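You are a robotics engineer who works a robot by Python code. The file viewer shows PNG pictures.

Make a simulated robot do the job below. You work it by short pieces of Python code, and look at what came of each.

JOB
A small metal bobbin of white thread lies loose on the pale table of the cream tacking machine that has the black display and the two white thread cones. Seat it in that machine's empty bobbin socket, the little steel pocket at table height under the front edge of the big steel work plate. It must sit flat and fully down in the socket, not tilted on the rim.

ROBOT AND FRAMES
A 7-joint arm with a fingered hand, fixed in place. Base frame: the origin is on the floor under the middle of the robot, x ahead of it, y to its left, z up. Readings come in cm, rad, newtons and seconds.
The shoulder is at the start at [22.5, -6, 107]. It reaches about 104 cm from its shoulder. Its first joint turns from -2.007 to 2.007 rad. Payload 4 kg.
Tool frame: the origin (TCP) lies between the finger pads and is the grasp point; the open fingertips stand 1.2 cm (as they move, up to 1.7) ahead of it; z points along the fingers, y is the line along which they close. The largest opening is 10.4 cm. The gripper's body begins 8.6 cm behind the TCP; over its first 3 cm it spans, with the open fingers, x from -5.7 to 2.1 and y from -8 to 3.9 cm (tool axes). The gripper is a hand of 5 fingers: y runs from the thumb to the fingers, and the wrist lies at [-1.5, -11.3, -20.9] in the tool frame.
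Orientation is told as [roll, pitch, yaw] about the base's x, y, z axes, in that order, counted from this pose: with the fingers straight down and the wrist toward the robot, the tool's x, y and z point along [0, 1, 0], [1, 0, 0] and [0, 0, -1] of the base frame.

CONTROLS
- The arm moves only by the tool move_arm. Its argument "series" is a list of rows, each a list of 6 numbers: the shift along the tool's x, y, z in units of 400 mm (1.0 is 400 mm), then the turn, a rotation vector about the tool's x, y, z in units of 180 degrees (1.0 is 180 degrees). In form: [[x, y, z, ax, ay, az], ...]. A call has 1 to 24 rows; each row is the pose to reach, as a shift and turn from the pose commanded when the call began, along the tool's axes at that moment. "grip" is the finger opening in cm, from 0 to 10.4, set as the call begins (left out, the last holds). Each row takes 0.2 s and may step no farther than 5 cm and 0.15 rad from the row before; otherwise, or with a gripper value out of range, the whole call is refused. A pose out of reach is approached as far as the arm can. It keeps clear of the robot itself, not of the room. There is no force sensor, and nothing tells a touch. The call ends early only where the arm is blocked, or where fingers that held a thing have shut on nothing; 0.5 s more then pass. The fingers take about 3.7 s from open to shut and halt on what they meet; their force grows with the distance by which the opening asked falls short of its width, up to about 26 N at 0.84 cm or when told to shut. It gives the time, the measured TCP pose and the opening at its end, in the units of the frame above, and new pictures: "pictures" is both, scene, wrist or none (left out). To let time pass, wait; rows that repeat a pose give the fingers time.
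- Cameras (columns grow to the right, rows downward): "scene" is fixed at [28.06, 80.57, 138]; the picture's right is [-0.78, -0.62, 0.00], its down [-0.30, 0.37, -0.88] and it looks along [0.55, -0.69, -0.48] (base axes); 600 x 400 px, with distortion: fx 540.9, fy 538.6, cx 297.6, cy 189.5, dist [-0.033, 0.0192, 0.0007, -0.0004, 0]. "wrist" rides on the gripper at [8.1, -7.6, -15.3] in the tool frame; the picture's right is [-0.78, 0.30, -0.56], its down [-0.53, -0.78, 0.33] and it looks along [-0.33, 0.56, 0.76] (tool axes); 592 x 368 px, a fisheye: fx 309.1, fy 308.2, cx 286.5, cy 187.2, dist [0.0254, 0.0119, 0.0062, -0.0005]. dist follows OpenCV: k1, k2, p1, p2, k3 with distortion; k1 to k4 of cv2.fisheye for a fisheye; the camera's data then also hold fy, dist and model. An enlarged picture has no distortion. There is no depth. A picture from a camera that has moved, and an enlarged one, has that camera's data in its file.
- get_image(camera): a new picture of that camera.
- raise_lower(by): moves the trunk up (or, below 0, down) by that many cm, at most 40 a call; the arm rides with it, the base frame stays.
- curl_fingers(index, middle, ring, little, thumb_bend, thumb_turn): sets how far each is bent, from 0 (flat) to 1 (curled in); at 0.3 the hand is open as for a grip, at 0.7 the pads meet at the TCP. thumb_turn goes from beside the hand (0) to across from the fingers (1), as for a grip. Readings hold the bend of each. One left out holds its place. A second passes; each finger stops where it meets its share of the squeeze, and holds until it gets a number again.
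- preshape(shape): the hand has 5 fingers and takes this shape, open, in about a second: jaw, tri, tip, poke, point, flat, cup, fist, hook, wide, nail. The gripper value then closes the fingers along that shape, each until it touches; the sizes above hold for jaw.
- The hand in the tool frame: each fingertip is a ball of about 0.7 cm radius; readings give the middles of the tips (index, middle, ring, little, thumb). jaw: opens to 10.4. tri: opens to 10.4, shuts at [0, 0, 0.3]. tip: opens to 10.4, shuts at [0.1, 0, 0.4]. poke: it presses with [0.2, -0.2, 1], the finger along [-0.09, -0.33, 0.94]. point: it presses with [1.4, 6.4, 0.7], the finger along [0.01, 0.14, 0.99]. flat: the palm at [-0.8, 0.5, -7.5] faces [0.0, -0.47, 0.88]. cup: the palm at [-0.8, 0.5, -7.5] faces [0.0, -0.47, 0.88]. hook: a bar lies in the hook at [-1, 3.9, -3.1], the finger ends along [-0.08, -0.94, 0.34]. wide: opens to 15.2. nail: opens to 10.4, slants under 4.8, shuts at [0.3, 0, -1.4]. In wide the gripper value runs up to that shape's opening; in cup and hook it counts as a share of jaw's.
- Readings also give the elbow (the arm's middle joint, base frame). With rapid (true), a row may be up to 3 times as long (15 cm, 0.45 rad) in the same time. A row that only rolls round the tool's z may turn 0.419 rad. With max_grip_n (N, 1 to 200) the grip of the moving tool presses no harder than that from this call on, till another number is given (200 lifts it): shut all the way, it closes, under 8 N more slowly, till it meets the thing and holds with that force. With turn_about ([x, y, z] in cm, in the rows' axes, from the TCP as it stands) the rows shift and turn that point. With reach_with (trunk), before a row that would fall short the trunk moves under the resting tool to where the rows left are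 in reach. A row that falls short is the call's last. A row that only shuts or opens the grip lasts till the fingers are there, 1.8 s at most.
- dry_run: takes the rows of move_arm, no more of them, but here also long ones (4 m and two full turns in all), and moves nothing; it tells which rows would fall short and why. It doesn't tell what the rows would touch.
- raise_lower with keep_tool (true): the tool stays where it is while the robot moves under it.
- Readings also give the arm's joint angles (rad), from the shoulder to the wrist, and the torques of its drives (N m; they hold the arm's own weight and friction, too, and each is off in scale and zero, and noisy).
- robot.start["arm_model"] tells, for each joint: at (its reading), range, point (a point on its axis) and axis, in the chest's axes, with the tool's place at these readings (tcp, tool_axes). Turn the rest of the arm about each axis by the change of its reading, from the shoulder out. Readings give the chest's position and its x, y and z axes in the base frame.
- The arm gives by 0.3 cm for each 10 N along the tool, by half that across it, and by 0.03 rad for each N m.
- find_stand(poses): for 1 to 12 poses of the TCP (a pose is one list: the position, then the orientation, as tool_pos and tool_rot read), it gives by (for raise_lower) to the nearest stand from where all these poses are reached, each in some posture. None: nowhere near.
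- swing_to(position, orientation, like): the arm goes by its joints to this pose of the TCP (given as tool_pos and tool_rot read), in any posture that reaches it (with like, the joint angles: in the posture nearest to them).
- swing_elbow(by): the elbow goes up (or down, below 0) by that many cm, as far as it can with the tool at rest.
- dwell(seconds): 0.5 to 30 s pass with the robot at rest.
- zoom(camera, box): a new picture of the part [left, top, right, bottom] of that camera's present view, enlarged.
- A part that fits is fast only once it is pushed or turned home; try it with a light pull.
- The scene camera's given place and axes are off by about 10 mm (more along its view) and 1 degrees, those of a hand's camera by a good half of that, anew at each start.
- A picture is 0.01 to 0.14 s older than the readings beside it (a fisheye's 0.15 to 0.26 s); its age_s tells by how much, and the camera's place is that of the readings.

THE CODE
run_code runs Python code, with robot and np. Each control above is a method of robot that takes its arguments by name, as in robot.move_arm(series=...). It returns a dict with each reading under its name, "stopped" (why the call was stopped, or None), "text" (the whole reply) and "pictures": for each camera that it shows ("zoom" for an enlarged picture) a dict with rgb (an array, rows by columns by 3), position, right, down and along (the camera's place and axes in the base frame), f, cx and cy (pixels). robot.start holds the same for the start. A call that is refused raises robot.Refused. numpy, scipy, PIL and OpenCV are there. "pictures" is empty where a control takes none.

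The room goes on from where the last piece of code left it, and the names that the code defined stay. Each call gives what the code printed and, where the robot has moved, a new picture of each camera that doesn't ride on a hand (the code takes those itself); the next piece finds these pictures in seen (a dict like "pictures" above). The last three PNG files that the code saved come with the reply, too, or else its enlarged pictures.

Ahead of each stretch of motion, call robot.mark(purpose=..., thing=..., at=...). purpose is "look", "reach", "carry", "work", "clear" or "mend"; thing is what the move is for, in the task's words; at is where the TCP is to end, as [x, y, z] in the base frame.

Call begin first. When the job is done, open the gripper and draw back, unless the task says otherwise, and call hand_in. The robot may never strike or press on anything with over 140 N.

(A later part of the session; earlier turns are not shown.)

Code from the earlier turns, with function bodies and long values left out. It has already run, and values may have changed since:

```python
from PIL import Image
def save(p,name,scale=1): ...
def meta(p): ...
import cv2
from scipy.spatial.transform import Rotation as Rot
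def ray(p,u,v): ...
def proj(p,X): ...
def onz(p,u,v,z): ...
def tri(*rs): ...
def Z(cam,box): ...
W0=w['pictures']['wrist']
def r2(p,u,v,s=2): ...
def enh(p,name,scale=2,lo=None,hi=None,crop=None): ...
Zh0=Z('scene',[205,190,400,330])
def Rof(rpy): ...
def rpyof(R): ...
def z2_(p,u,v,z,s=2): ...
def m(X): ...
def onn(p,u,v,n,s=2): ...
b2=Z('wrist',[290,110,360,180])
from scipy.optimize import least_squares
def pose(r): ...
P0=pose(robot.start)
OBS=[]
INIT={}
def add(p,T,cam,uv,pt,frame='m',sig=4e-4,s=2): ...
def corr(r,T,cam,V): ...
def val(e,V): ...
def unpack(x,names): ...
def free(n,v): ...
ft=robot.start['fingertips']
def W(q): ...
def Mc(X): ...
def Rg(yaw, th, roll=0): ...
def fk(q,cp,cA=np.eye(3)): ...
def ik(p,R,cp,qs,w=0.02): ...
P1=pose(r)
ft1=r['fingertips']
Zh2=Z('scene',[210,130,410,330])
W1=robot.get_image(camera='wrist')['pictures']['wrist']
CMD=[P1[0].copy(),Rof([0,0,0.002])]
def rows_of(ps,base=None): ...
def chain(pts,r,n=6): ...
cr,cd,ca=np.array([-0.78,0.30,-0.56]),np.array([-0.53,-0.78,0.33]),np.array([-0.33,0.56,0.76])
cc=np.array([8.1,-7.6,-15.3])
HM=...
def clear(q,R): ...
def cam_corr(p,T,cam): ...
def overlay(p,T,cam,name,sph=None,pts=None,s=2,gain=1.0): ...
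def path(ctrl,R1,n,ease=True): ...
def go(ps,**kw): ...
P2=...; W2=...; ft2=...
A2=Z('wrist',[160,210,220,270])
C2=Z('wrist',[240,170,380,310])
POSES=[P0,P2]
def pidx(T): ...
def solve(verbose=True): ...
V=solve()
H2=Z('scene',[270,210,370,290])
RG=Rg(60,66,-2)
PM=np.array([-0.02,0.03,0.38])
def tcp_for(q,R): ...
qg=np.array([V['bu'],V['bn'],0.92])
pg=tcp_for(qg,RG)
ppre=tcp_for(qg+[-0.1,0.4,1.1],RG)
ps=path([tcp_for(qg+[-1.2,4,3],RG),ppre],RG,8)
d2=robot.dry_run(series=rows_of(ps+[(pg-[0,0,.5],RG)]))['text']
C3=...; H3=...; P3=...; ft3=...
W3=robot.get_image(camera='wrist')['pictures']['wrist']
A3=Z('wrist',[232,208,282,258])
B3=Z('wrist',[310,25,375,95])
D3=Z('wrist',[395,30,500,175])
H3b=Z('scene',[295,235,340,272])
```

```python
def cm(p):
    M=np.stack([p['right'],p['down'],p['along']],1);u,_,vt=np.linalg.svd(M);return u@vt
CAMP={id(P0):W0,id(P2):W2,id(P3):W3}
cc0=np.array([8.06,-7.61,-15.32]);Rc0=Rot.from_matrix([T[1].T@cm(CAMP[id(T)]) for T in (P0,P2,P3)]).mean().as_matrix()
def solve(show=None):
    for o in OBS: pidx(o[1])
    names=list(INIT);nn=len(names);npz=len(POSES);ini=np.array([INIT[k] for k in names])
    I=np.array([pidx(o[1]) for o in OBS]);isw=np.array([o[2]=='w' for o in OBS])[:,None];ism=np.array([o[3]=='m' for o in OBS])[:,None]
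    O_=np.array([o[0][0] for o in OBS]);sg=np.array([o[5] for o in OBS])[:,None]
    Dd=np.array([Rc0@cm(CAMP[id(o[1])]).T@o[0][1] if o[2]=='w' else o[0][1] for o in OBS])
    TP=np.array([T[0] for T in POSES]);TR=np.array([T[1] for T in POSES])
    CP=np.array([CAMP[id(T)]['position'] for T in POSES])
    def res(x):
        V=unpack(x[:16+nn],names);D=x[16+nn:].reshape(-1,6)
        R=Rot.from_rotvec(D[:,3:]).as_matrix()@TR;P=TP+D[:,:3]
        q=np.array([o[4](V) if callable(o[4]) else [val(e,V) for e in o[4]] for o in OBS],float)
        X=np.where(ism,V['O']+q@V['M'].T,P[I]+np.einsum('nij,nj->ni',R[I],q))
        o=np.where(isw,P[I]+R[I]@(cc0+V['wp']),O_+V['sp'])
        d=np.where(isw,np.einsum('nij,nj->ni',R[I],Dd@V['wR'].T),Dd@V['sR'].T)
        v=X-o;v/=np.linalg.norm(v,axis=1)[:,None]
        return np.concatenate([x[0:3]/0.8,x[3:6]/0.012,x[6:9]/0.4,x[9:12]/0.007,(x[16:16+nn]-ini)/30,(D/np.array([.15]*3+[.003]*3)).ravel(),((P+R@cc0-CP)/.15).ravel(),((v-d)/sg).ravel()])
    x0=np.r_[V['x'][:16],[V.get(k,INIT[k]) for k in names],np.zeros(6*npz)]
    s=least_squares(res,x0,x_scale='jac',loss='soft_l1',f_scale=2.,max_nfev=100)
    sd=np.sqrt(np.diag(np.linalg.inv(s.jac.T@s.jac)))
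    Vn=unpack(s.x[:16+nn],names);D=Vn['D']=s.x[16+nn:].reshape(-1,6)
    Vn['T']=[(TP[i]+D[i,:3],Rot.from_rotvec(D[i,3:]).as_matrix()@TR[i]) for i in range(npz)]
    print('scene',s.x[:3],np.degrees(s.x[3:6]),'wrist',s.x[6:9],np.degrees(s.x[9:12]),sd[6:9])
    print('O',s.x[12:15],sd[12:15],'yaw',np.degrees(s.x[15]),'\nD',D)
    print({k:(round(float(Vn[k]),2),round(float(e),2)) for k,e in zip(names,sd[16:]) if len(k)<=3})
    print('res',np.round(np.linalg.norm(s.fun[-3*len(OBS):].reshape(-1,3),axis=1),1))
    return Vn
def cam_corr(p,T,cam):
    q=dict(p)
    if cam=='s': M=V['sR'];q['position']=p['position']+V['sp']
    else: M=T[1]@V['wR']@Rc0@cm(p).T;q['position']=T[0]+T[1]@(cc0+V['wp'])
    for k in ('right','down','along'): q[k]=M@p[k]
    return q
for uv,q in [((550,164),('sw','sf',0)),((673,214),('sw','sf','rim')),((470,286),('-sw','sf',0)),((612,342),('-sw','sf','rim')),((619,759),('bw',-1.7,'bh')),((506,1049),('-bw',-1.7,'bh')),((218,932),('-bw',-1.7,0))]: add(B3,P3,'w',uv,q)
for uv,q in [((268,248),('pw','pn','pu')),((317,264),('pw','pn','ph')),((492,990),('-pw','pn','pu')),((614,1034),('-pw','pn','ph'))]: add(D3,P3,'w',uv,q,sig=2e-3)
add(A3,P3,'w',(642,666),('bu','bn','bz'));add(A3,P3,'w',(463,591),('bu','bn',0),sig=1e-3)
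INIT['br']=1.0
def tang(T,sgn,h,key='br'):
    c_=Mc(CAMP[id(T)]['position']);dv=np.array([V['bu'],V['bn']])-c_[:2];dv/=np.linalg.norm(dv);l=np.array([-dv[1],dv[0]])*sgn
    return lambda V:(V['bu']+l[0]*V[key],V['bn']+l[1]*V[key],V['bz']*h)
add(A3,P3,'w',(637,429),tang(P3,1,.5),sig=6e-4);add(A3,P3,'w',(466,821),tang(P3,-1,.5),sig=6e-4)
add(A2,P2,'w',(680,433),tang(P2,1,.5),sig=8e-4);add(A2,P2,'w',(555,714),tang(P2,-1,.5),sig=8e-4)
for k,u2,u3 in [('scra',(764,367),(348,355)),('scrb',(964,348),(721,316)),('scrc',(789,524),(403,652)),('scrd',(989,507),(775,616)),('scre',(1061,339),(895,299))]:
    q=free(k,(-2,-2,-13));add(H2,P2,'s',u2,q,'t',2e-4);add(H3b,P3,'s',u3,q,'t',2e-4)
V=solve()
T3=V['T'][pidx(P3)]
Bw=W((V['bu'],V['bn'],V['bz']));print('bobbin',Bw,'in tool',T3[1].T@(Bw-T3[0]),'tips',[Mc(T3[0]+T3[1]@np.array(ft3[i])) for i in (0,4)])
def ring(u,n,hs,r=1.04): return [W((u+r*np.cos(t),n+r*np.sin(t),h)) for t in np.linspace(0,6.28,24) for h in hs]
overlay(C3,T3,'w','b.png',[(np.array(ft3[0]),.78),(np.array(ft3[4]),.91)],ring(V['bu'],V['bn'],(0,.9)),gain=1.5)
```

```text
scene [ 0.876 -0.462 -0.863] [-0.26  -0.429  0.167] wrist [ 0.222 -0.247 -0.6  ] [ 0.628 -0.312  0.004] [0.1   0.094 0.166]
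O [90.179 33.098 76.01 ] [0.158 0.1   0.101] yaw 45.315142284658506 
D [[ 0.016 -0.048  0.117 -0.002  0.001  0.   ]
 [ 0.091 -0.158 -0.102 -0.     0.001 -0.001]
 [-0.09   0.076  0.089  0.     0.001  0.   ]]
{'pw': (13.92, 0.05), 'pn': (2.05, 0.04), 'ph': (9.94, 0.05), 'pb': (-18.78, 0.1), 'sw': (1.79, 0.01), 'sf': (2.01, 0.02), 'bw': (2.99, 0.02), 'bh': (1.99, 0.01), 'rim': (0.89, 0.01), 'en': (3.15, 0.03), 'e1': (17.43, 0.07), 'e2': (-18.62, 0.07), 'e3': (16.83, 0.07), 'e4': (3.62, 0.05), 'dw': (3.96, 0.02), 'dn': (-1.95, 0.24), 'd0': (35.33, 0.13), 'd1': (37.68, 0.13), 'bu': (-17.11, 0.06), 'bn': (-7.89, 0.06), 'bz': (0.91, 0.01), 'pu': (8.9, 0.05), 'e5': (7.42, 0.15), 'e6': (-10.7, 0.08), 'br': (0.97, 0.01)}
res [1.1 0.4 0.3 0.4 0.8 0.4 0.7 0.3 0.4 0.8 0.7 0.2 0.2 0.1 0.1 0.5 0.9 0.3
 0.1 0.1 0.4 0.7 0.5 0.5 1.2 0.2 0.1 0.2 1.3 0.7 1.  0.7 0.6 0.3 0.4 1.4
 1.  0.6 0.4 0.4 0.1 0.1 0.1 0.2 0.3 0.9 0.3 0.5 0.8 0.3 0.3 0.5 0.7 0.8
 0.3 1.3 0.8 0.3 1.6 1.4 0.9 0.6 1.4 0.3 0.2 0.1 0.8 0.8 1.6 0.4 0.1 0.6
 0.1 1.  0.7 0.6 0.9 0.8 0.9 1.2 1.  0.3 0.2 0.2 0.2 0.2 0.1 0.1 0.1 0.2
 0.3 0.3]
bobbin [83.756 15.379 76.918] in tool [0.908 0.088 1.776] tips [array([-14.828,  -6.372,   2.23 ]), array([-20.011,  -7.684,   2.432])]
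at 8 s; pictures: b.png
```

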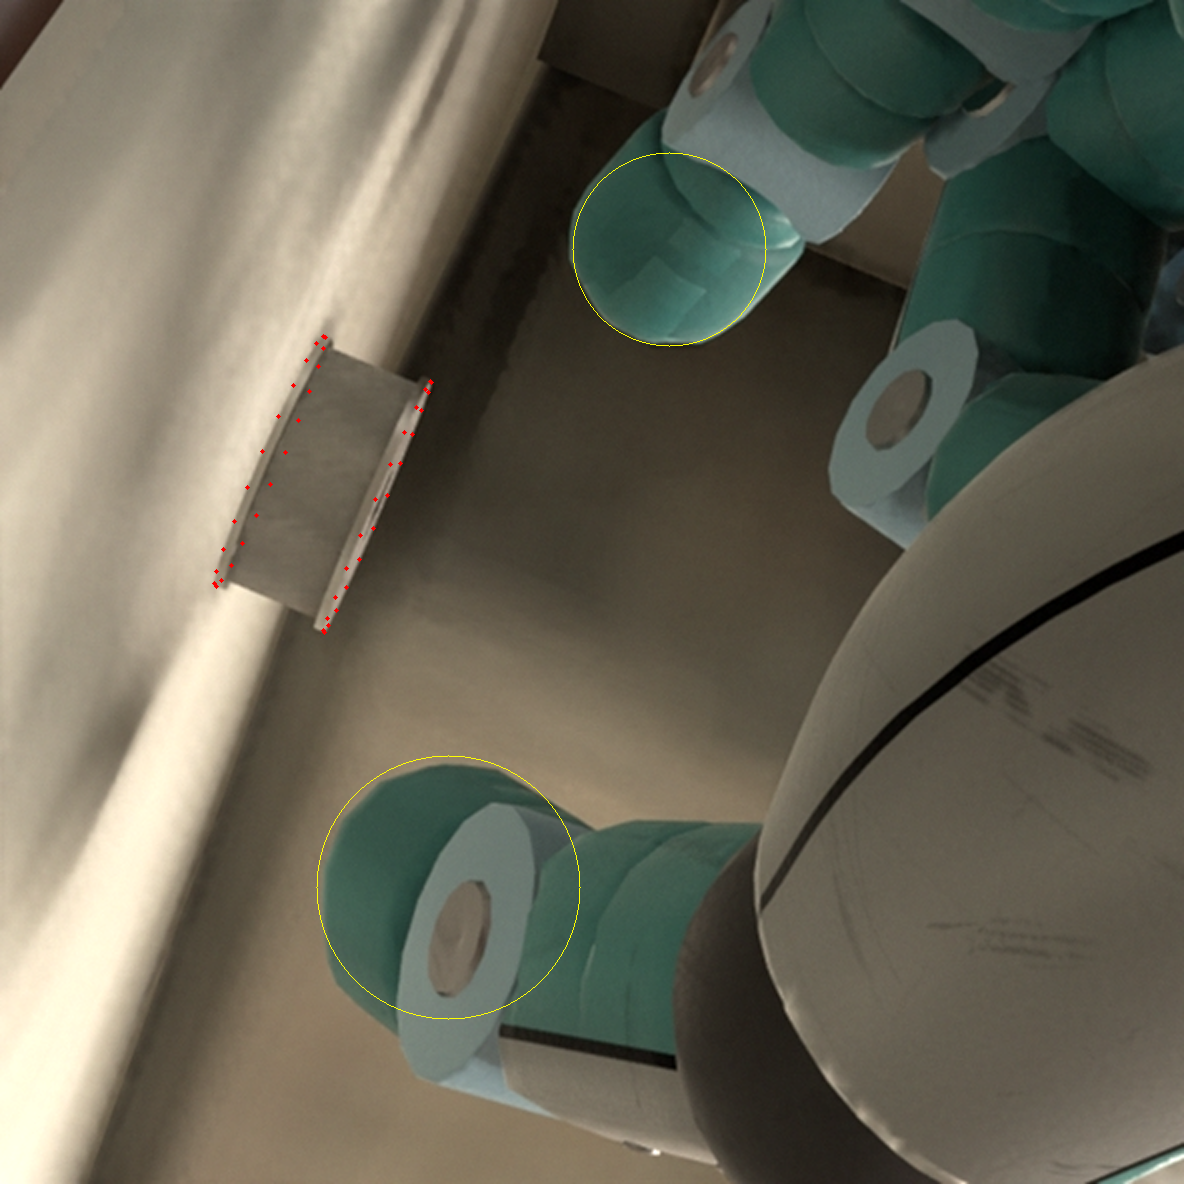

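```python
CMD[0],CMD[1]=T3[0].copy(),T3[1].copy()
RG=Rg(60,66,-1.5)
qg=np.array([V['bu'],V['bn'],0.89]);pg=tcp_for(qg,RG);print(pg-CMD[0],clear(Mc(pg),RG))
ps=path([pg],RG,3)
robot.mark(purpose='reach',thing='bobbin',at=[float(v) for v in pg])
r=go(ps);P4=pose(r);ft4=r['fingertips']
C4=Z('wrist',[220,180,350,310]);CAMP[id(P4)]=C4
overlay(C4,CMD,'w','a.png',[(np.array(ft4[0]),.78),(np.array(ft4[4]),.91)],ring(V['bu'],V['bn'],(0,.9)),gain=1.5)
A4=Z('wrist',[250,215,302,267]);enh(A4,'b.png')
H4=Z('scene',[292,238,337,275]);overlay(H4,CMD,'s','c.png',None,[CMD[0]+CMD[1]@np.array([V[k+'x'],V[k+'y'],V[k+'z']]) for k in ('scra','scrb','scrc','scrd','scre')],gain=1.5)
```

```text
[ 0.785 -0.442 -1.432] {'little-plate': 1.4, 'ring-plate': 2.0, 'middle-table': 2.1, 'palm-plate': 2.2, 'cam-table': 2.3}
time: 8.7
tool_pos: [83.46, 15.54, 77.0]
tool_rot: [-1.147, 0.03, 1.047]
finger_gap: 3.66
shape: tip
bend: [0.55, 0.93, 0.95, 0.96, 0.56, 1.0]
fingertips: [[-0.02, 2.64, 0.39], [-0.81, -0.43, -4.72], [-2.48, -0.72, -5.51], [-3.57, -0.82, -6.24], [-0.02, -2.71, 0.34]]
joint angles: [-0.892, 1.131, -0.457, 2.04, -2.793, 1.028, 2.218]
joint torques: [0.64, -28.23, -5.51, -1.7, 0.75, 1.13, 0.43]
elbow: [49.16, 23.86, 121.82]
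joints allow a turn about the tool's z of: [1.745, -0.175]
trunk travel left (down, up): [-60.5, 30.5]
chest position: [22.59, -0.02, 106.94]
chest axes: [[1.0, 0.0, -0.001], [0.0, 1.0, -0.0005], [0.001, 0.0005, 1.0]]
stopped None err [ 0.025  0.006 -0.037] [-0.001  0.006 -0.   ] mach [-17.209  -7.57    0.99 ]
at 9 s; pictures: scene, a.png, b.png, c.png
```

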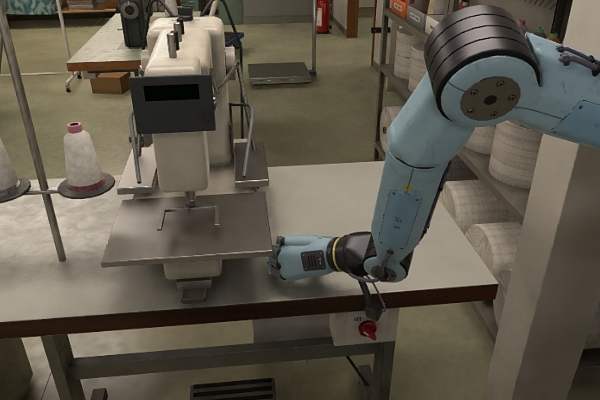

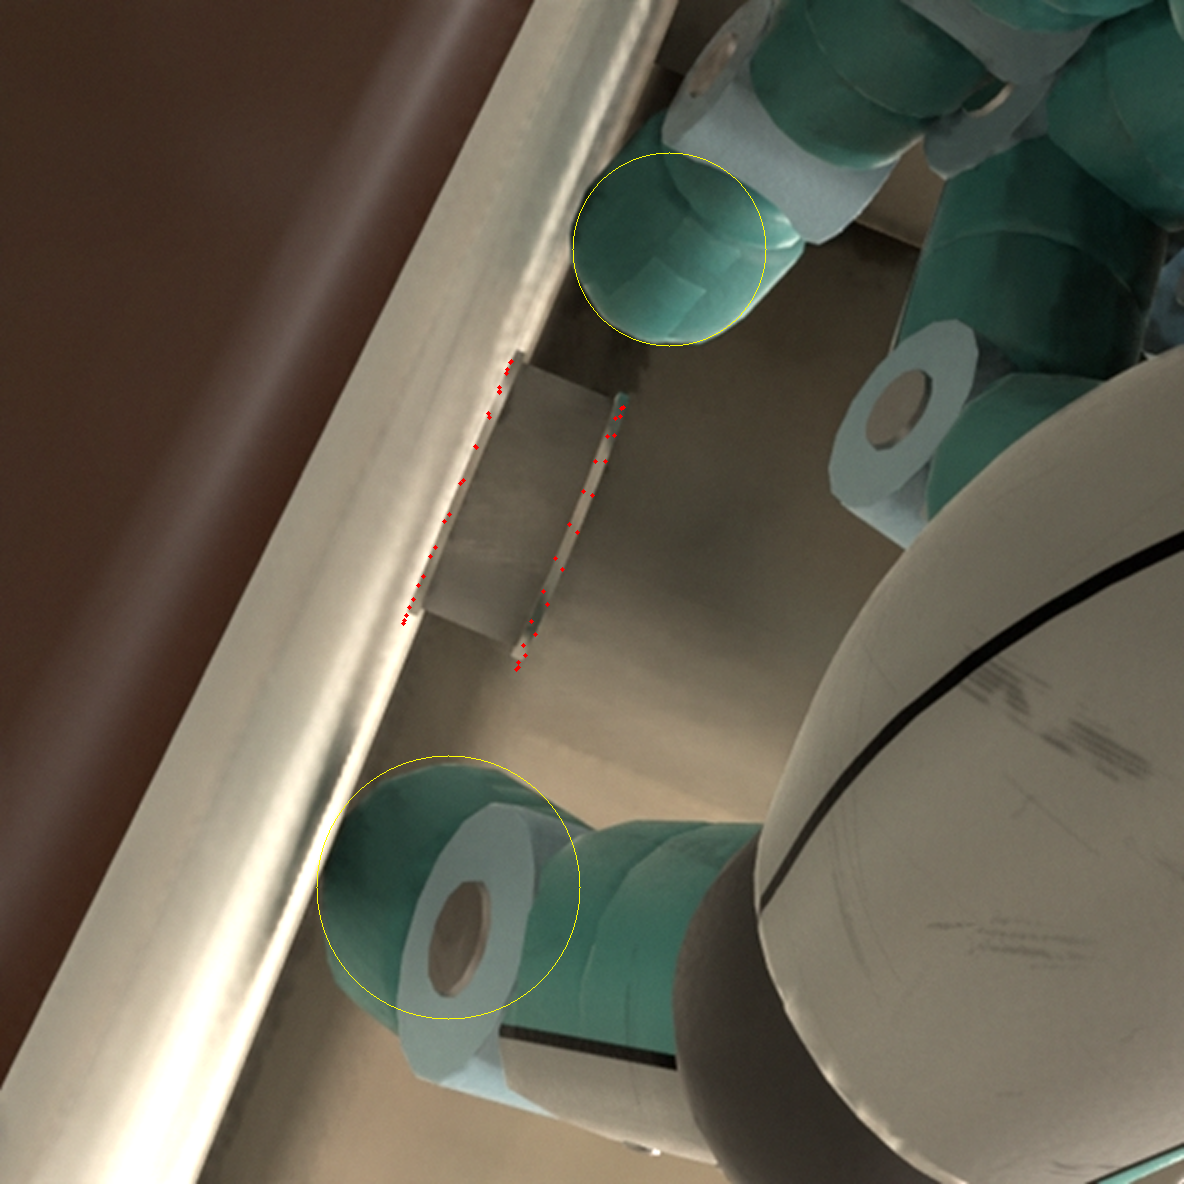

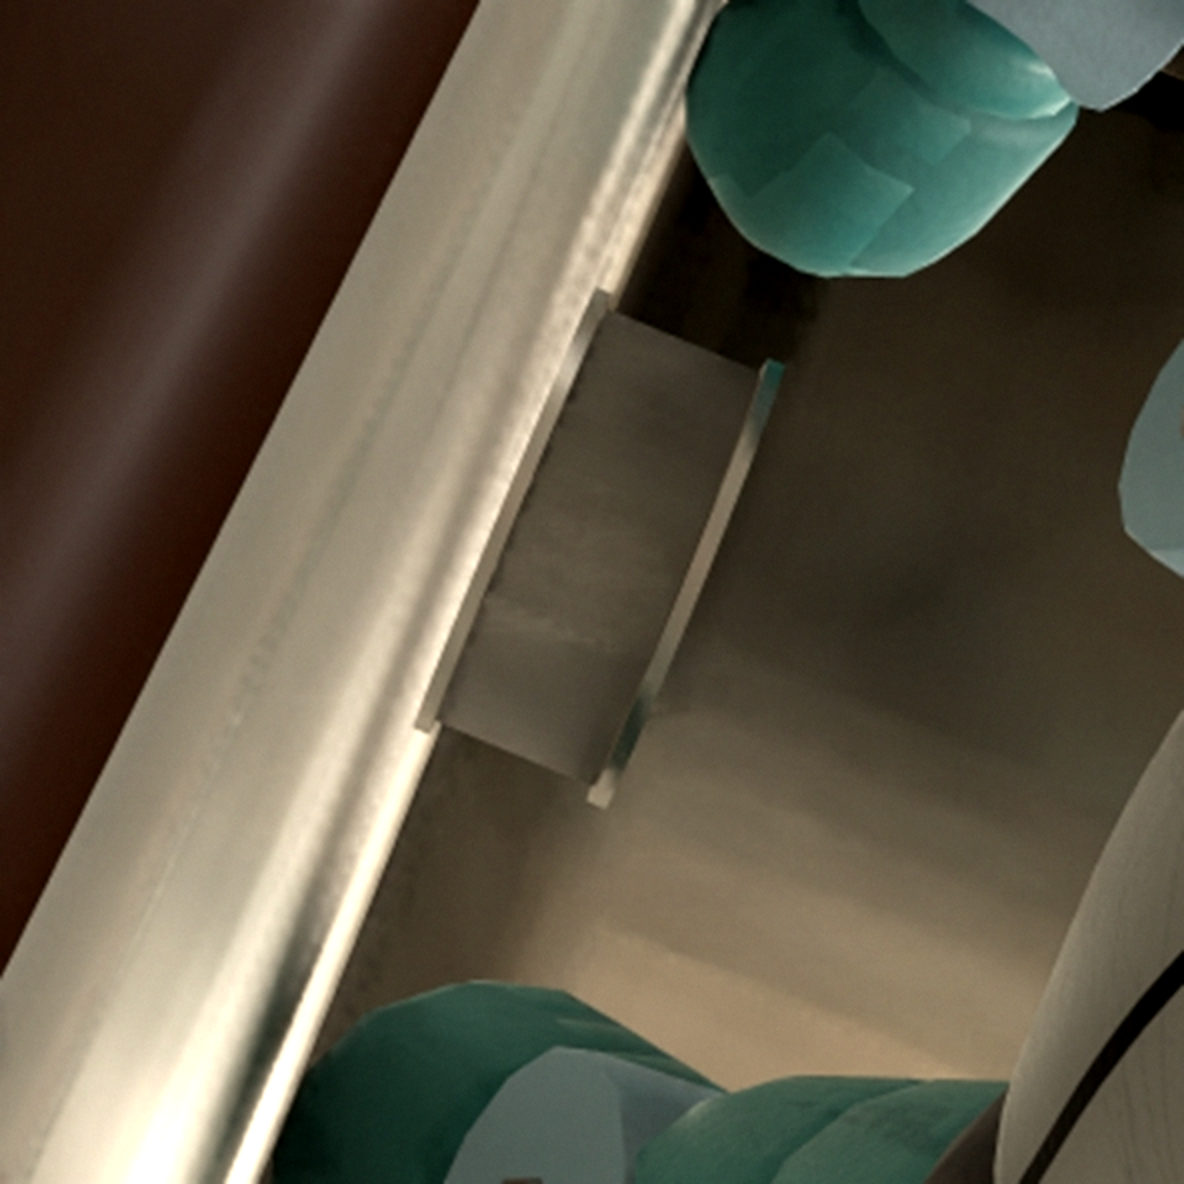

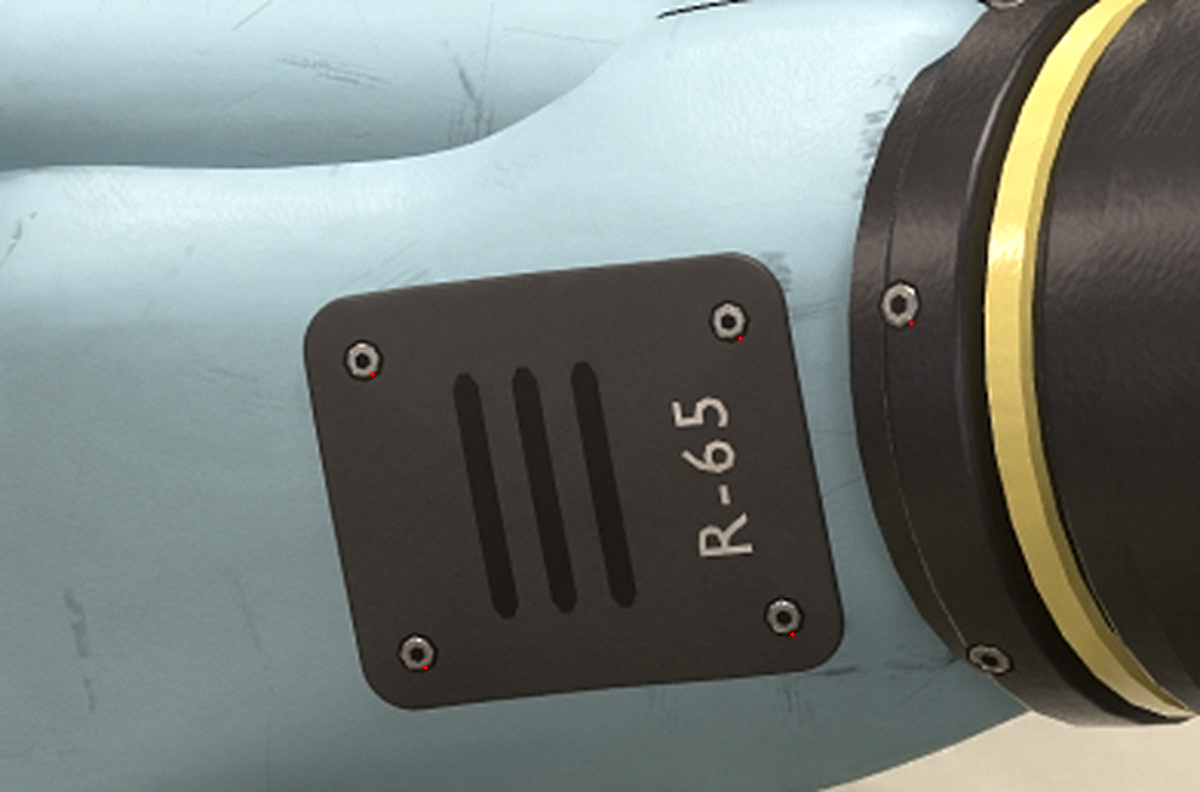

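```python
for k,u4 in zip(('scra','scrb','scrc','scrd','scre'),[(363,360),(728,321),(417,653),(783,618),(899,304)]): add(H4,P4,'s',u4,free(k,(0,0,0)),'t',2e-4)
add(A4,P4,'w',(695,587),('bu','bn','bz'));add(A4,P4,'w',(506,508),('bu','bn',0),sig=8e-4)
add(A4,P4,'w',(685,340),tang(P4,1,.5),sig=6e-4);add(A4,P4,'w',(516,752),tang(P4,-1,.5),sig=6e-4)
V=solve();T4=V['T'][pidx(P4)]
Bw=W((V['bu'],V['bn'],V['bz']));bt=T4[1].T@(Bw-T4[0]);print('in tool',bt,'tips',[Mc(T4[0]+T4[1]@np.array(ft4[i])) for i in (0,4)])
if np.linalg.norm(bt-PM)<0.2:
    CMD[0],CMD[1]=T4[0].copy(),T4[1].copy()
    r=go([(CMD[0],CMD[1])],grip=0,max_grip_n=6);P5=pose(r);ft5=r['fingertips']
    C5=Z('wrist',[220,180,350,310]);CAMP[id(P5)]=C5
    overlay(C5,CMD,'w','a.png',[(np.array(ft5[0]),.78),(np.array(ft5[4]),.91)],ring(V['bu'],V['bn'],(0,.9)),gain=1.5)
```

```text
scene [ 0.878 -0.494 -0.886] [-0.257 -0.425  0.193] wrist [ 0.207 -0.243 -0.586] [ 0.629 -0.307 -0.025] [0.098 0.091 0.164]
O [90.165 33.125 76.014] [0.148 0.088 0.086] yaw 45.34196027929455 
D [[ 0.013 -0.048  0.113 -0.002  0.001  0.   ]
 [ 0.084 -0.132 -0.104  0.     0.001 -0.   ]
 [-0.101  0.108  0.09   0.001  0.     0.001]
 [ 0.052 -0.064  0.031 -0.001  0.001 -0.   ]]
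{'pw': (13.91, 0.04), 'pn': (2.04, 0.04), 'ph': (9.93, 0.05), 'pb': (-18.77, 0.1), 'sw': (1.78, 0.01), 'sf': (2.0, 0.02), 'bw': (2.99, 0.02), 'bh': (1.99, 0.01), 'rim': (0.89, 0.01), 'en': (3.15, 0.03), 'e1': (17.42, 0.07), 'e2': (-18.61, 0.07), 'e3': (16.82, 0.07), 'e4': (3.62, 0.04), 'dw': (3.96, 0.02), 'dn': (-1.95, 0.24), 'd0': (35.32, 0.12), 'd1': (37.66, 0.12), 'bu': (-17.1, 0.06), 'bn': (-7.89, 0.06), 'bz': (0.91, 0.01), 'pu': (8.9, 0.05), 'e5': (7.42, 0.15), 'e6': (-10.69, 0.08), 'br': (0.97, 0.01)}
res [1.1 0.4 0.3 0.4 0.8 0.5 0.7 0.3 0.4 0.8 0.7 0.2 0.2 0.1 0.1 0.5 0.9 0.3
 0.1 0.1 0.3 0.7 0.5 0.5 1.2 0.2 0.1 0.2 1.3 0.7 1.  0.7 0.6 0.3 0.4 1.4
 1.  0.6 0.4 0.4 0.1 0.1 0.1 0.2 0.3 0.9 0.4 0.5 0.8 0.3 0.3 0.5 0.7 0.8
 0.3 1.3 0.8 0.3 1.6 1.4 0.9 0.6 1.4 0.3 0.2 0.1 0.8 0.8 1.6 0.4 0.1 0.6
 0.1 1.  0.7 0.6 0.9 0.8 0.9 1.2 1.  0.3 0.2 0.2 0.1 0.3 0.1 0.1 0.  0.3
 0.5 0.2 0.1 0.2 0.2 0.3 0.4 0.7 0.3 0.8 0.7]
in tool [-0.002  0.069  0.265] tips [array([-14.589,  -7.36 ,   0.792]), array([-19.774,  -8.665,   0.979])]
time: 10.9
tool_pos: [83.45, 15.52, 77.0]
tool_rot: [-1.146, 0.032, 1.048]
finger_gap: 0.0
shape: tip
bend: [0.69, 0.96, 0.98, 0.99, 0.7, 1.0]
fingertips: [[0.2, 0.38, 0.44], [-0.85, -0.26, -5.15], [-2.47, -0.58, -5.99], [-3.58, -0.76, -6.56], [-0.06, -0.83, 0.27]]
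joint angles: [-0.89, 1.131, -0.457, 2.04, -2.793, 1.028, 2.218]
joint torques: [0.4, -28.27, -5.49, -1.36, 0.74, 0.9, 0.4]
elbow: [49.16, 23.86, 121.82]
joints allow a turn about the tool's z of: [1.745, -0.175]
trunk travel left (down, up): [-60.5, 30.5]
chest position: [22.58, -0.02, 106.94]
chest axes: [[1.0, 0.0, -0.001], [0.0, 1.0, -0.0005], [0.001, 0.0005, 1.0]]
stopped None err [-0.062  0.044 -0.031] [-0.     0.001  0.001] mach [-17.242  -7.598   0.986]
at 11 s; pictures: scene, a.png
```

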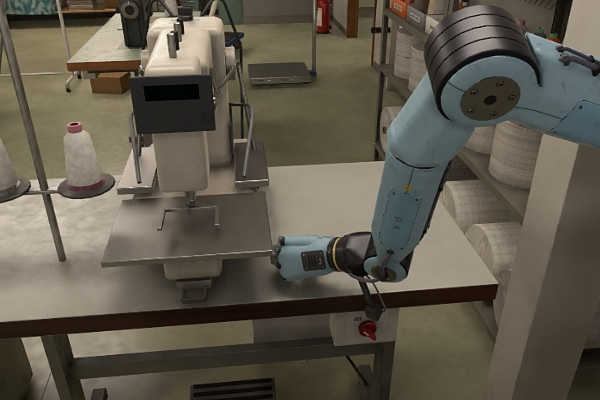

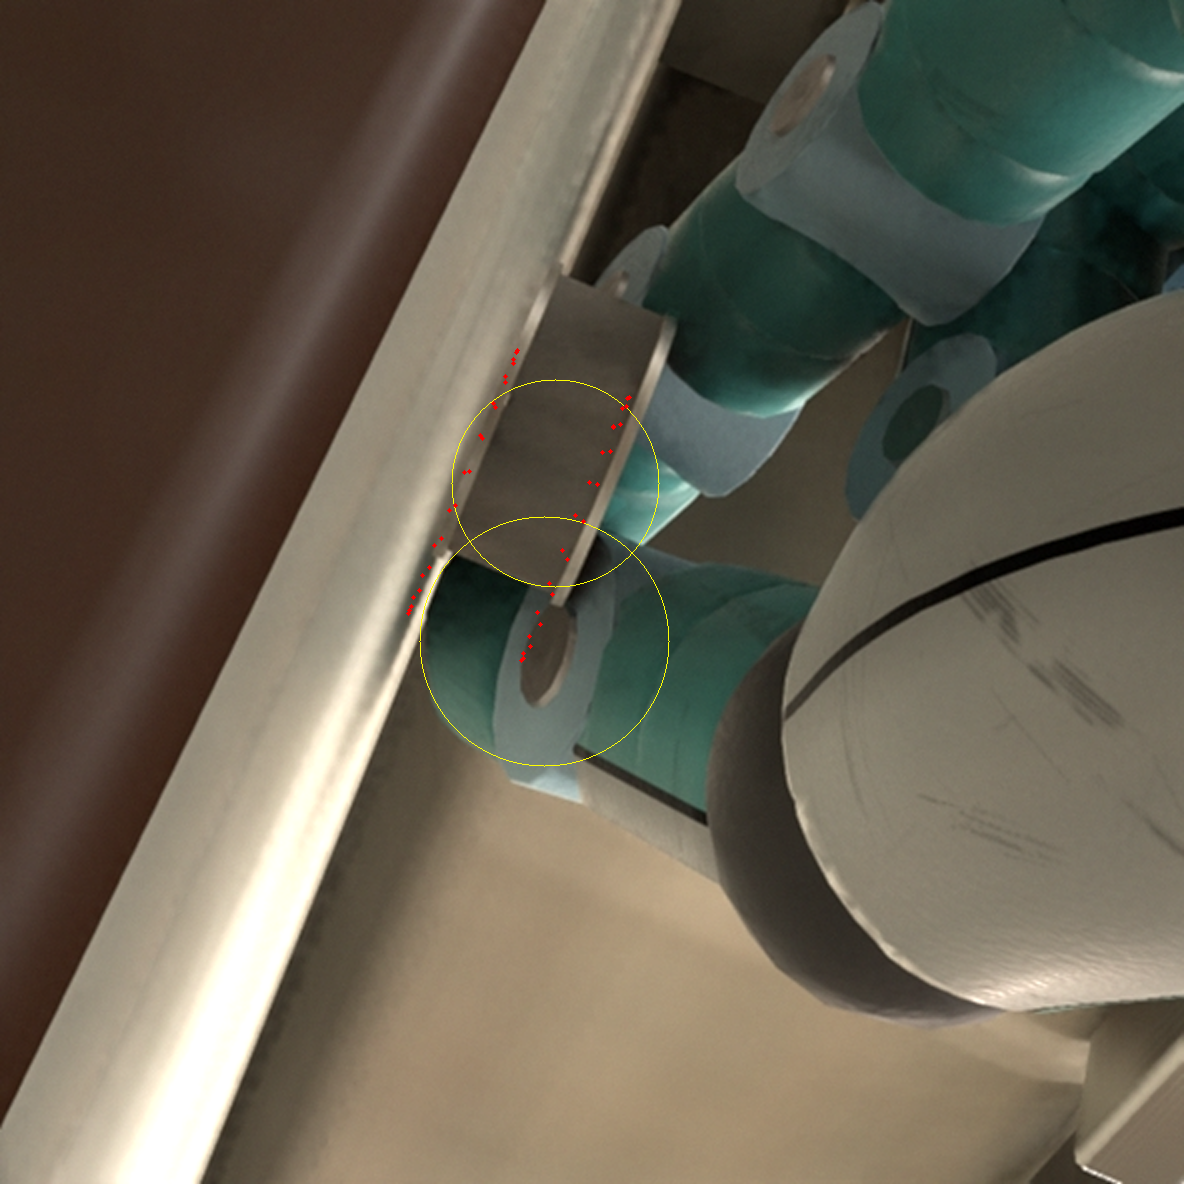

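```python
A5=Z('wrist',[255,205,315,265]);enh(A5,'a.png')
W5=robot.get_image(camera='wrist')['pictures']['wrist'];save(W5,'b.png',2)
H5=Z('scene',[255,225,345,285]);enh(H5,'c.png')
def tray(p,u,v,s=2):
    o,d=r2(p,u,v,s);return cc0+V['wp'],V['wR']@Rc0@cm(p).T@d
def atx(p,u,v,x):
    o,d=tray(p,u,v);return o+d*(x-o[0])/d[0]
for x in (.8,1,1.2,1.4):
    print(x,'open: thumbIP',atx(C3,459,938,x),'DIP',atx(C3,713,66,x),' shut: thumbIP',atx(C5,546,655,x),'DIP',atx(C5,610,298,x),'PIP',atx(C5,801,96,x))
a1=tray(C5,678,318);a2=tray(C5,563,606);ang=np.arccos(a1[1]@a2[1])
b1=tray(C4,628,396);b2_=tray(C4,521,660);ang0=np.arccos(b1[1]@b2_[1])
d0=np.linalg.norm(bt-a1[0]);dm=(a1[1]+a2[1]);dm/=np.linalg.norm(dm);print(d0,ang0*d0,a1[0]+dm*d0*ang0/ang)
```

```text
0.8 open: thumbIP [ 0.8   -3.573 -1.641] DIP [ 0.8    3.412 -0.901]  shut: thumbIP [ 0.8   -1.674 -1.498] DIP [ 0.8    1.366 -0.593] PIP [ 0.8    2.541 -2.369]
1 open: thumbIP [ 1.    -3.687 -2.023] DIP [ 1.     3.111 -1.303]  shut: thumbIP [ 1.    -1.839 -1.883] DIP [ 1.     1.119 -1.003] PIP [ 1.     2.262 -2.731]
1.2 open: thumbIP [ 1.2   -3.802 -2.405] DIP [ 1.2    2.809 -1.705]  shut: thumbIP [ 1.2   -2.005 -2.269] DIP [ 1.2    0.872 -1.413] PIP [ 1.2    1.984 -3.094]
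1.4 open: thumbIP [ 1.4   -3.917 -2.788] DIP [ 1.4    2.507 -2.107]  shut: thumbIP [ 1.4   -2.17  -2.655] DIP [ 1.4    0.625 -1.823] PIP [ 1.4    1.705 -3.456]
19.815172906781285 2.0770924757768423 [ 0.709 -0.161 -1.425]
at 11 s; pictures: a.png, b.png, c.png
```

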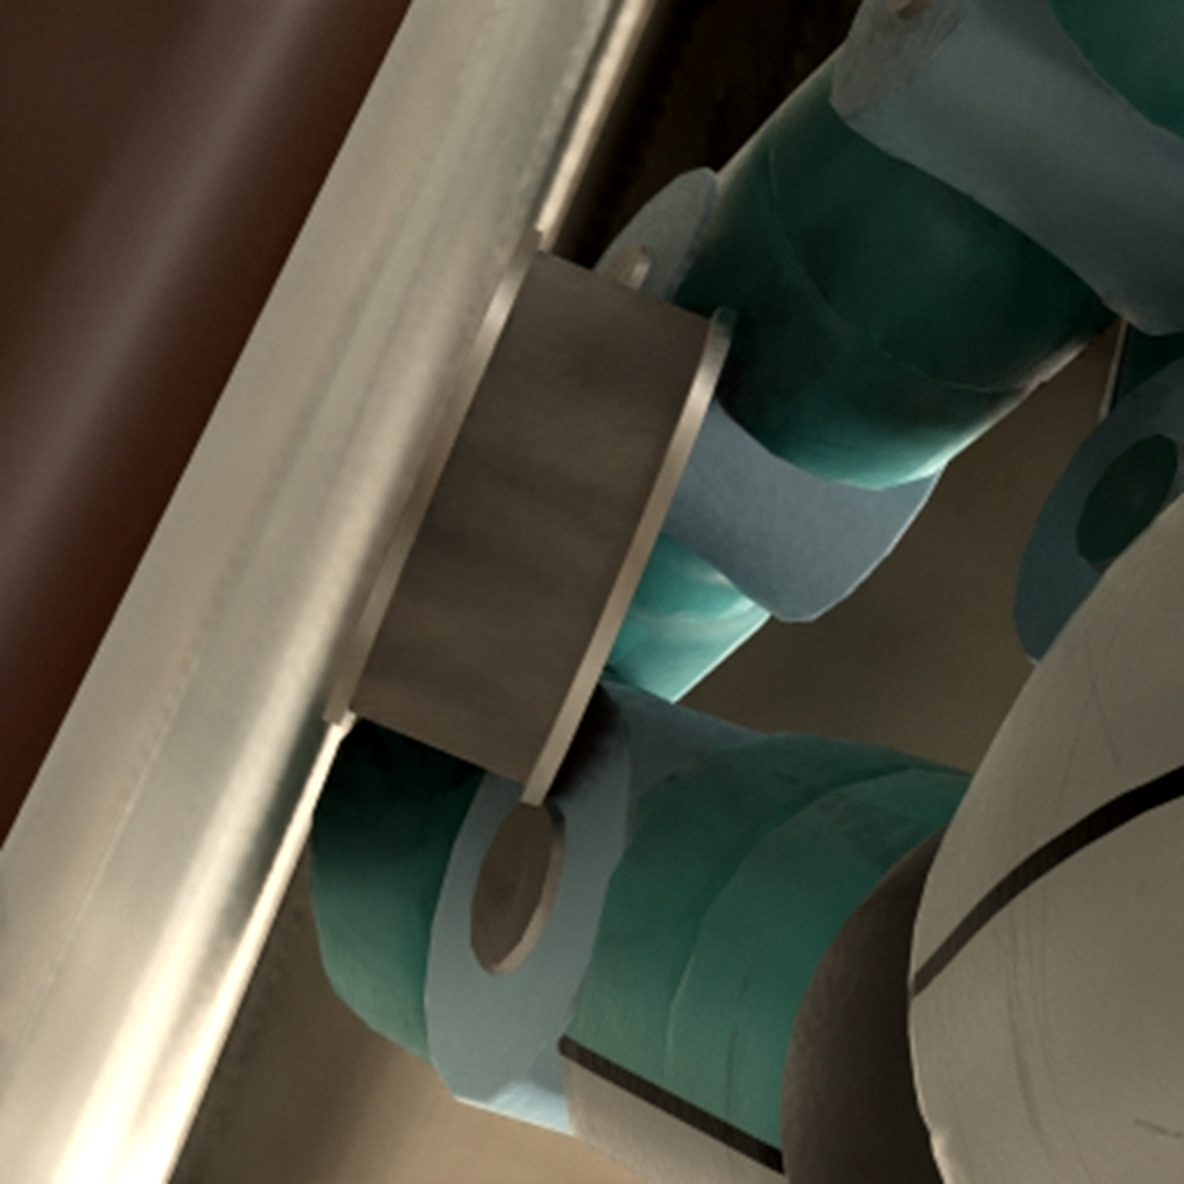

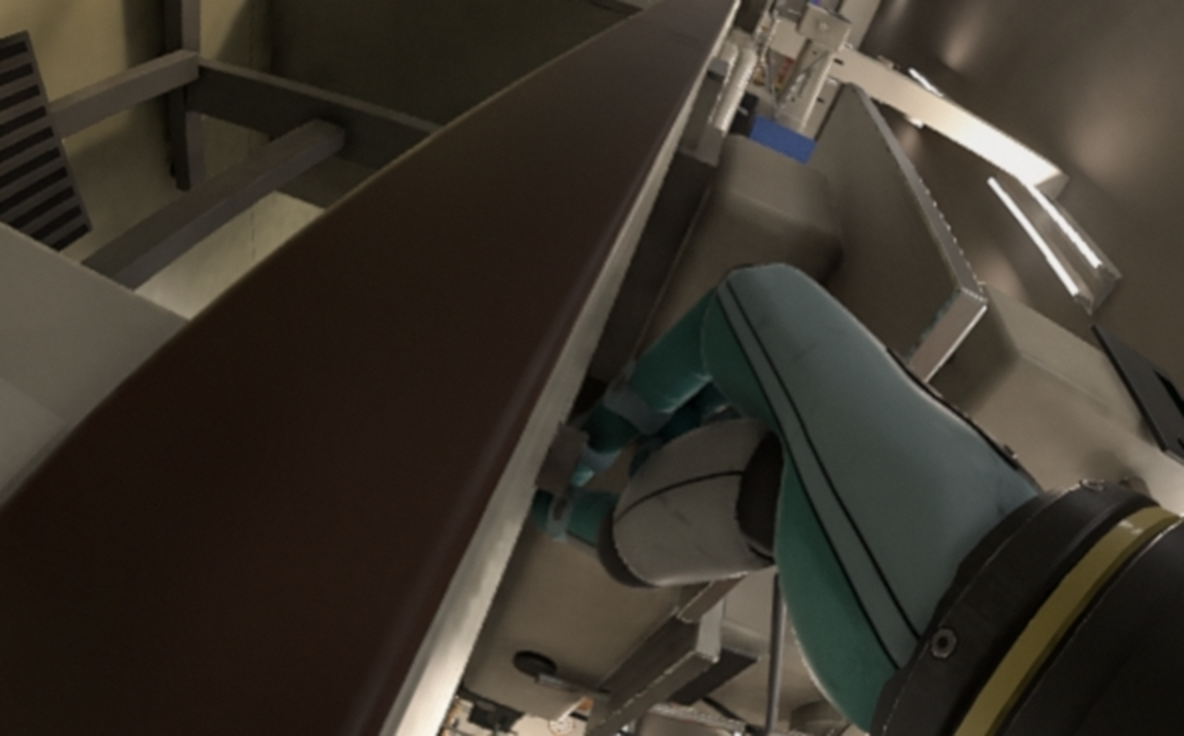

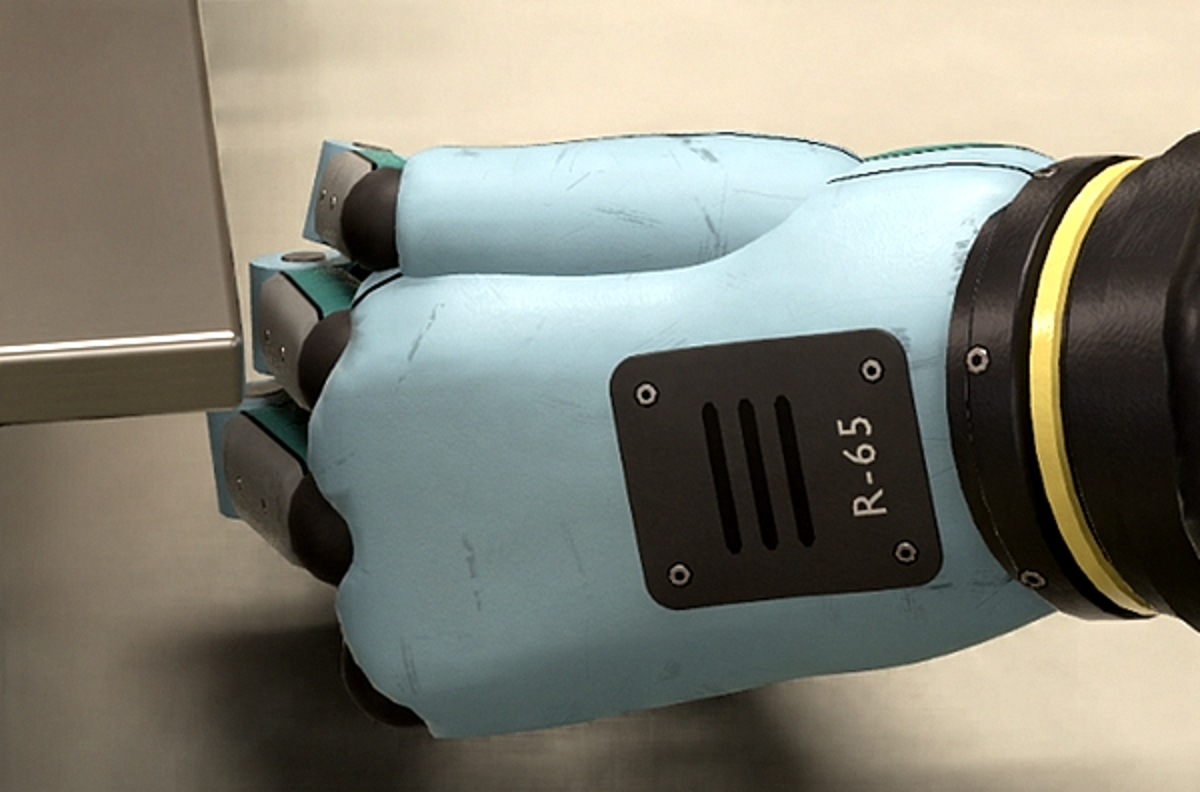

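```python
def crop_ov(p,T,cam,c_,r_,half,out=500,gain=1.6):
    q=cam_corr(p,T,cam);X=T[0]+T[1]@np.array(c_);uv=proj(q,X)[0]
    s=out/(2*half);M=np.array([[s,0,out/2-s*uv[0]],[0,s,out/2-s*uv[1]]])
    im=cv2.warpAffine(np.clip(np.asarray(p['rgb'])*gain,0,255).astype(np.uint8),M,(out,out),flags=cv2.INTER_CUBIC)
    d=X-q['position'];d/=np.linalg.norm(d);e1=np.cross(d,[0,0,1.]);e1/=np.linalg.norm(e1);e2=np.cross(d,e1)
    pts=proj(q,[X+r_*(np.cos(t)*e1+np.sin(t)*e2) for t in np.linspace(0,6.283,48)])
    for u in pts: cv2.circle(im,tuple(int(round(v)) for v in M@np.r_[u,1]),1,(255,0,0),-1)
    cv2.circle(im,(out//2,out//2),2,(255,255,0),-1)
    return im
def sheet():
    T0=V['T'][0];T2=V['T'][1];T3=V['T'][2]
    ri,rt=.78,.9
    ims=[crop_ov(b2,T0,'w',ft[0],ri,130,400),crop_ov(W1,T0,'w',ft1[0],ri,17,400),crop_ov(C3,T3,'w',ft3[0],ri,80,400),crop_ov(Zh0,T0,'s',ft[0],ri,42,400),
     crop_ov(W0,T0,'w',ft[4],rt,24,400),crop_ov(C3,T3,'w',ft3[4],rt,95,400),crop_ov(C5,T3,'w',ft5[4],rt,90,400),crop_ov(Zh0,T0,'s',ft[4],rt,50,400),
     crop_ov(H2,T2,'s',ft2[0],ri,45,400),crop_ov(Zh2,T0,'s',ft1[0],ri,30,400),crop_ov(Zh0,T0,'s',ft[1],ri,42,400),crop_ov(Zh0,T0,'s',ft[2],ri,42,400)]
    Image.fromarray(np.vstack([np.hstack(ims[i:i+4]) for i in (0,4,8)])).save('a.png')
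sheet()
```

```text
at 11 s; pictures: a.png
```

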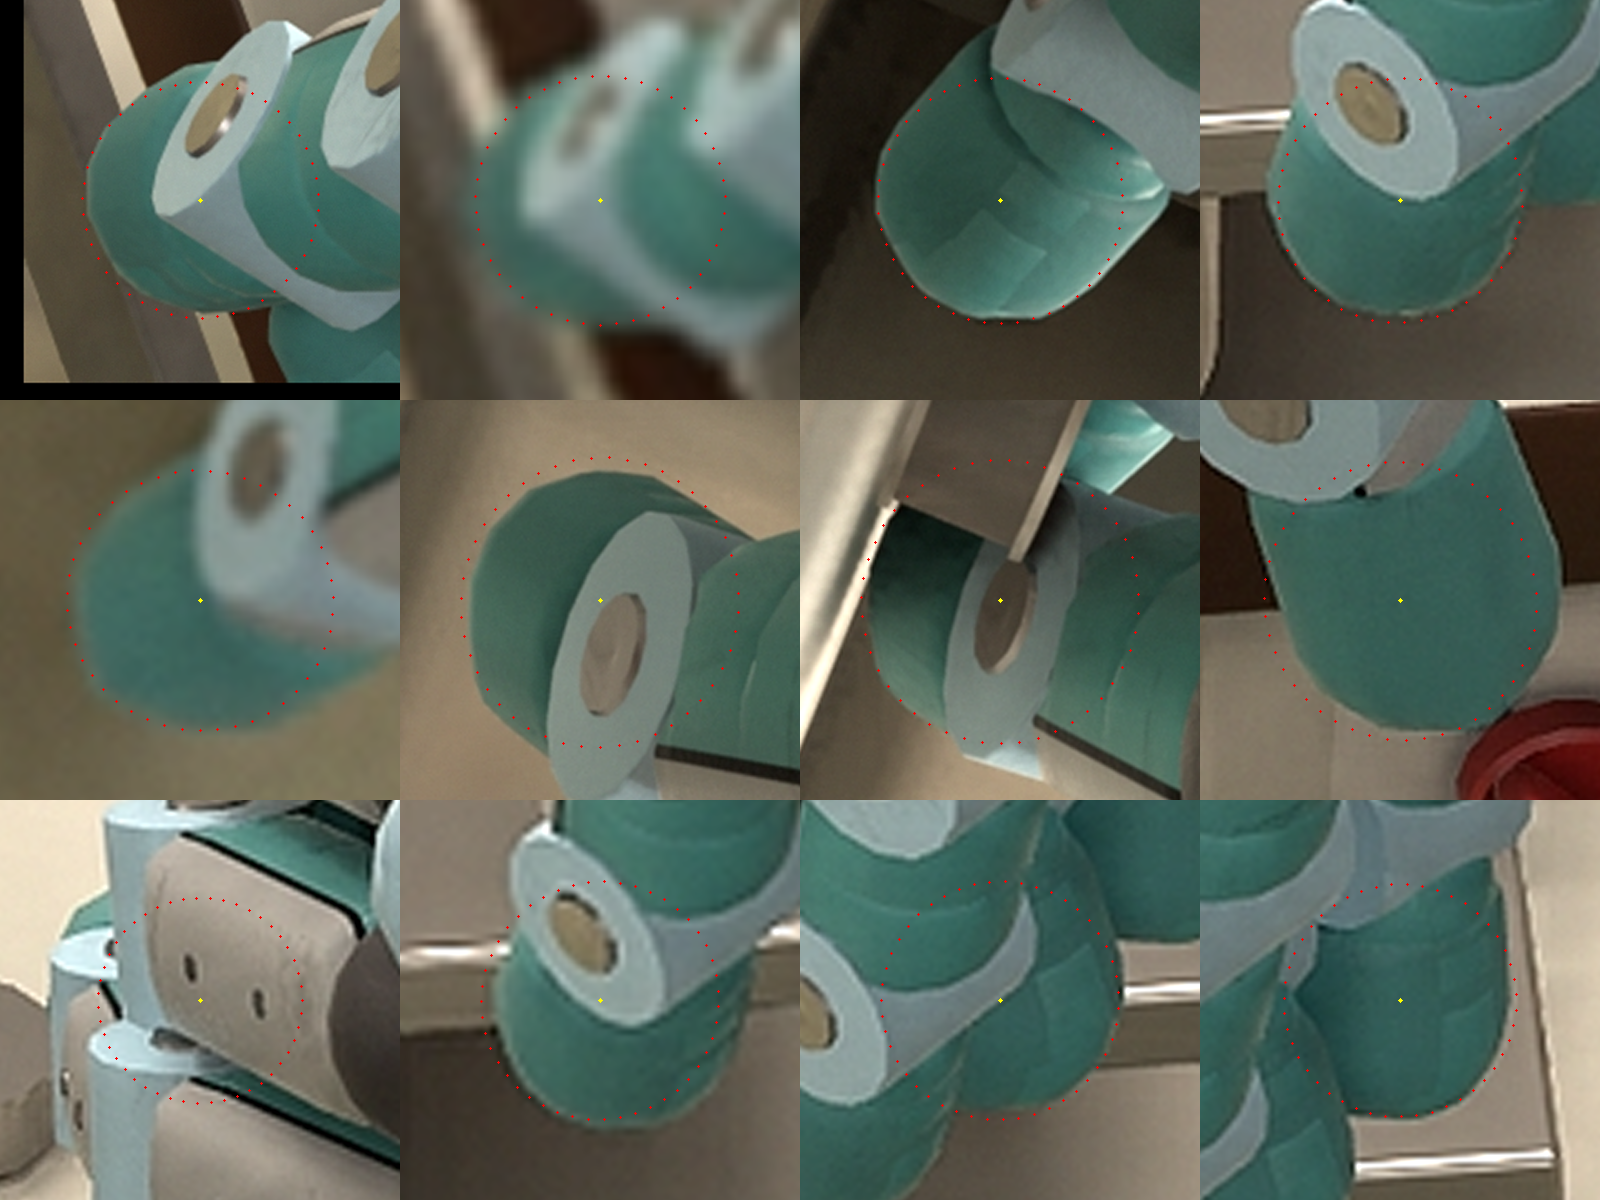

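```python
def crop(p,box,s,gain=1.5):
    im=np.clip(np.asarray(p['rgb'])[box[1]:box[3],box[0]:box[2]]*gain,0,255).astype(np.uint8)
    return cv2.resize(im,None,fx=s,fy=s,interpolation=cv2.INTER_CUBIC)
def cyl(c_,r_,L,ax=(0.993,0,0.12)):
    ax=np.array(ax);e1=np.array([0,1.,0]);e2=np.cross(ax,e1)
    return [np.array(c_)-k*L*ax+r_*(np.cos(t)*e1+np.sin(t)*e2) for t in np.linspace(0,6.283,30) for k in (0,1)]
def crop_pts(p,T,cam,box,s,pts):
    im=crop(p,box,s);q=cam_corr(p,T,cam)
    for u in proj(q,[T[0]+T[1]@x for x in pts]): cv2.circle(im,tuple(int(round(v)) for v in (u+.5-np.array(box[:2]))*s-.5),1,(255,0,0),-1)
    return im
dip=atx(C3,713,66,.95)-[.05,0,0];pip=atx(W3,643,327,1.25)-[.05,0,0];print(dip,pip)
pts=cyl(dip,.6,1.46)+cyl(pip,.67,1.66)
Image.fromarray(np.hstack([crop_pts(H2,V['T'][1],'s',(145,195,220,305),8,pts),crop_pts(H3,V['T'][2],'s',(145,225,220,335),8,pts)])).save('a.png')
Image.fromarray(crop_pts(C2,V['T'][1],'w',(160,0,440,220),4,pts)).save('b.png')
```

```text
[ 0.9    3.186 -1.203] [ 1.2    3.896 -3.51 ]
at 11 s; pictures: a.png, b.png
```

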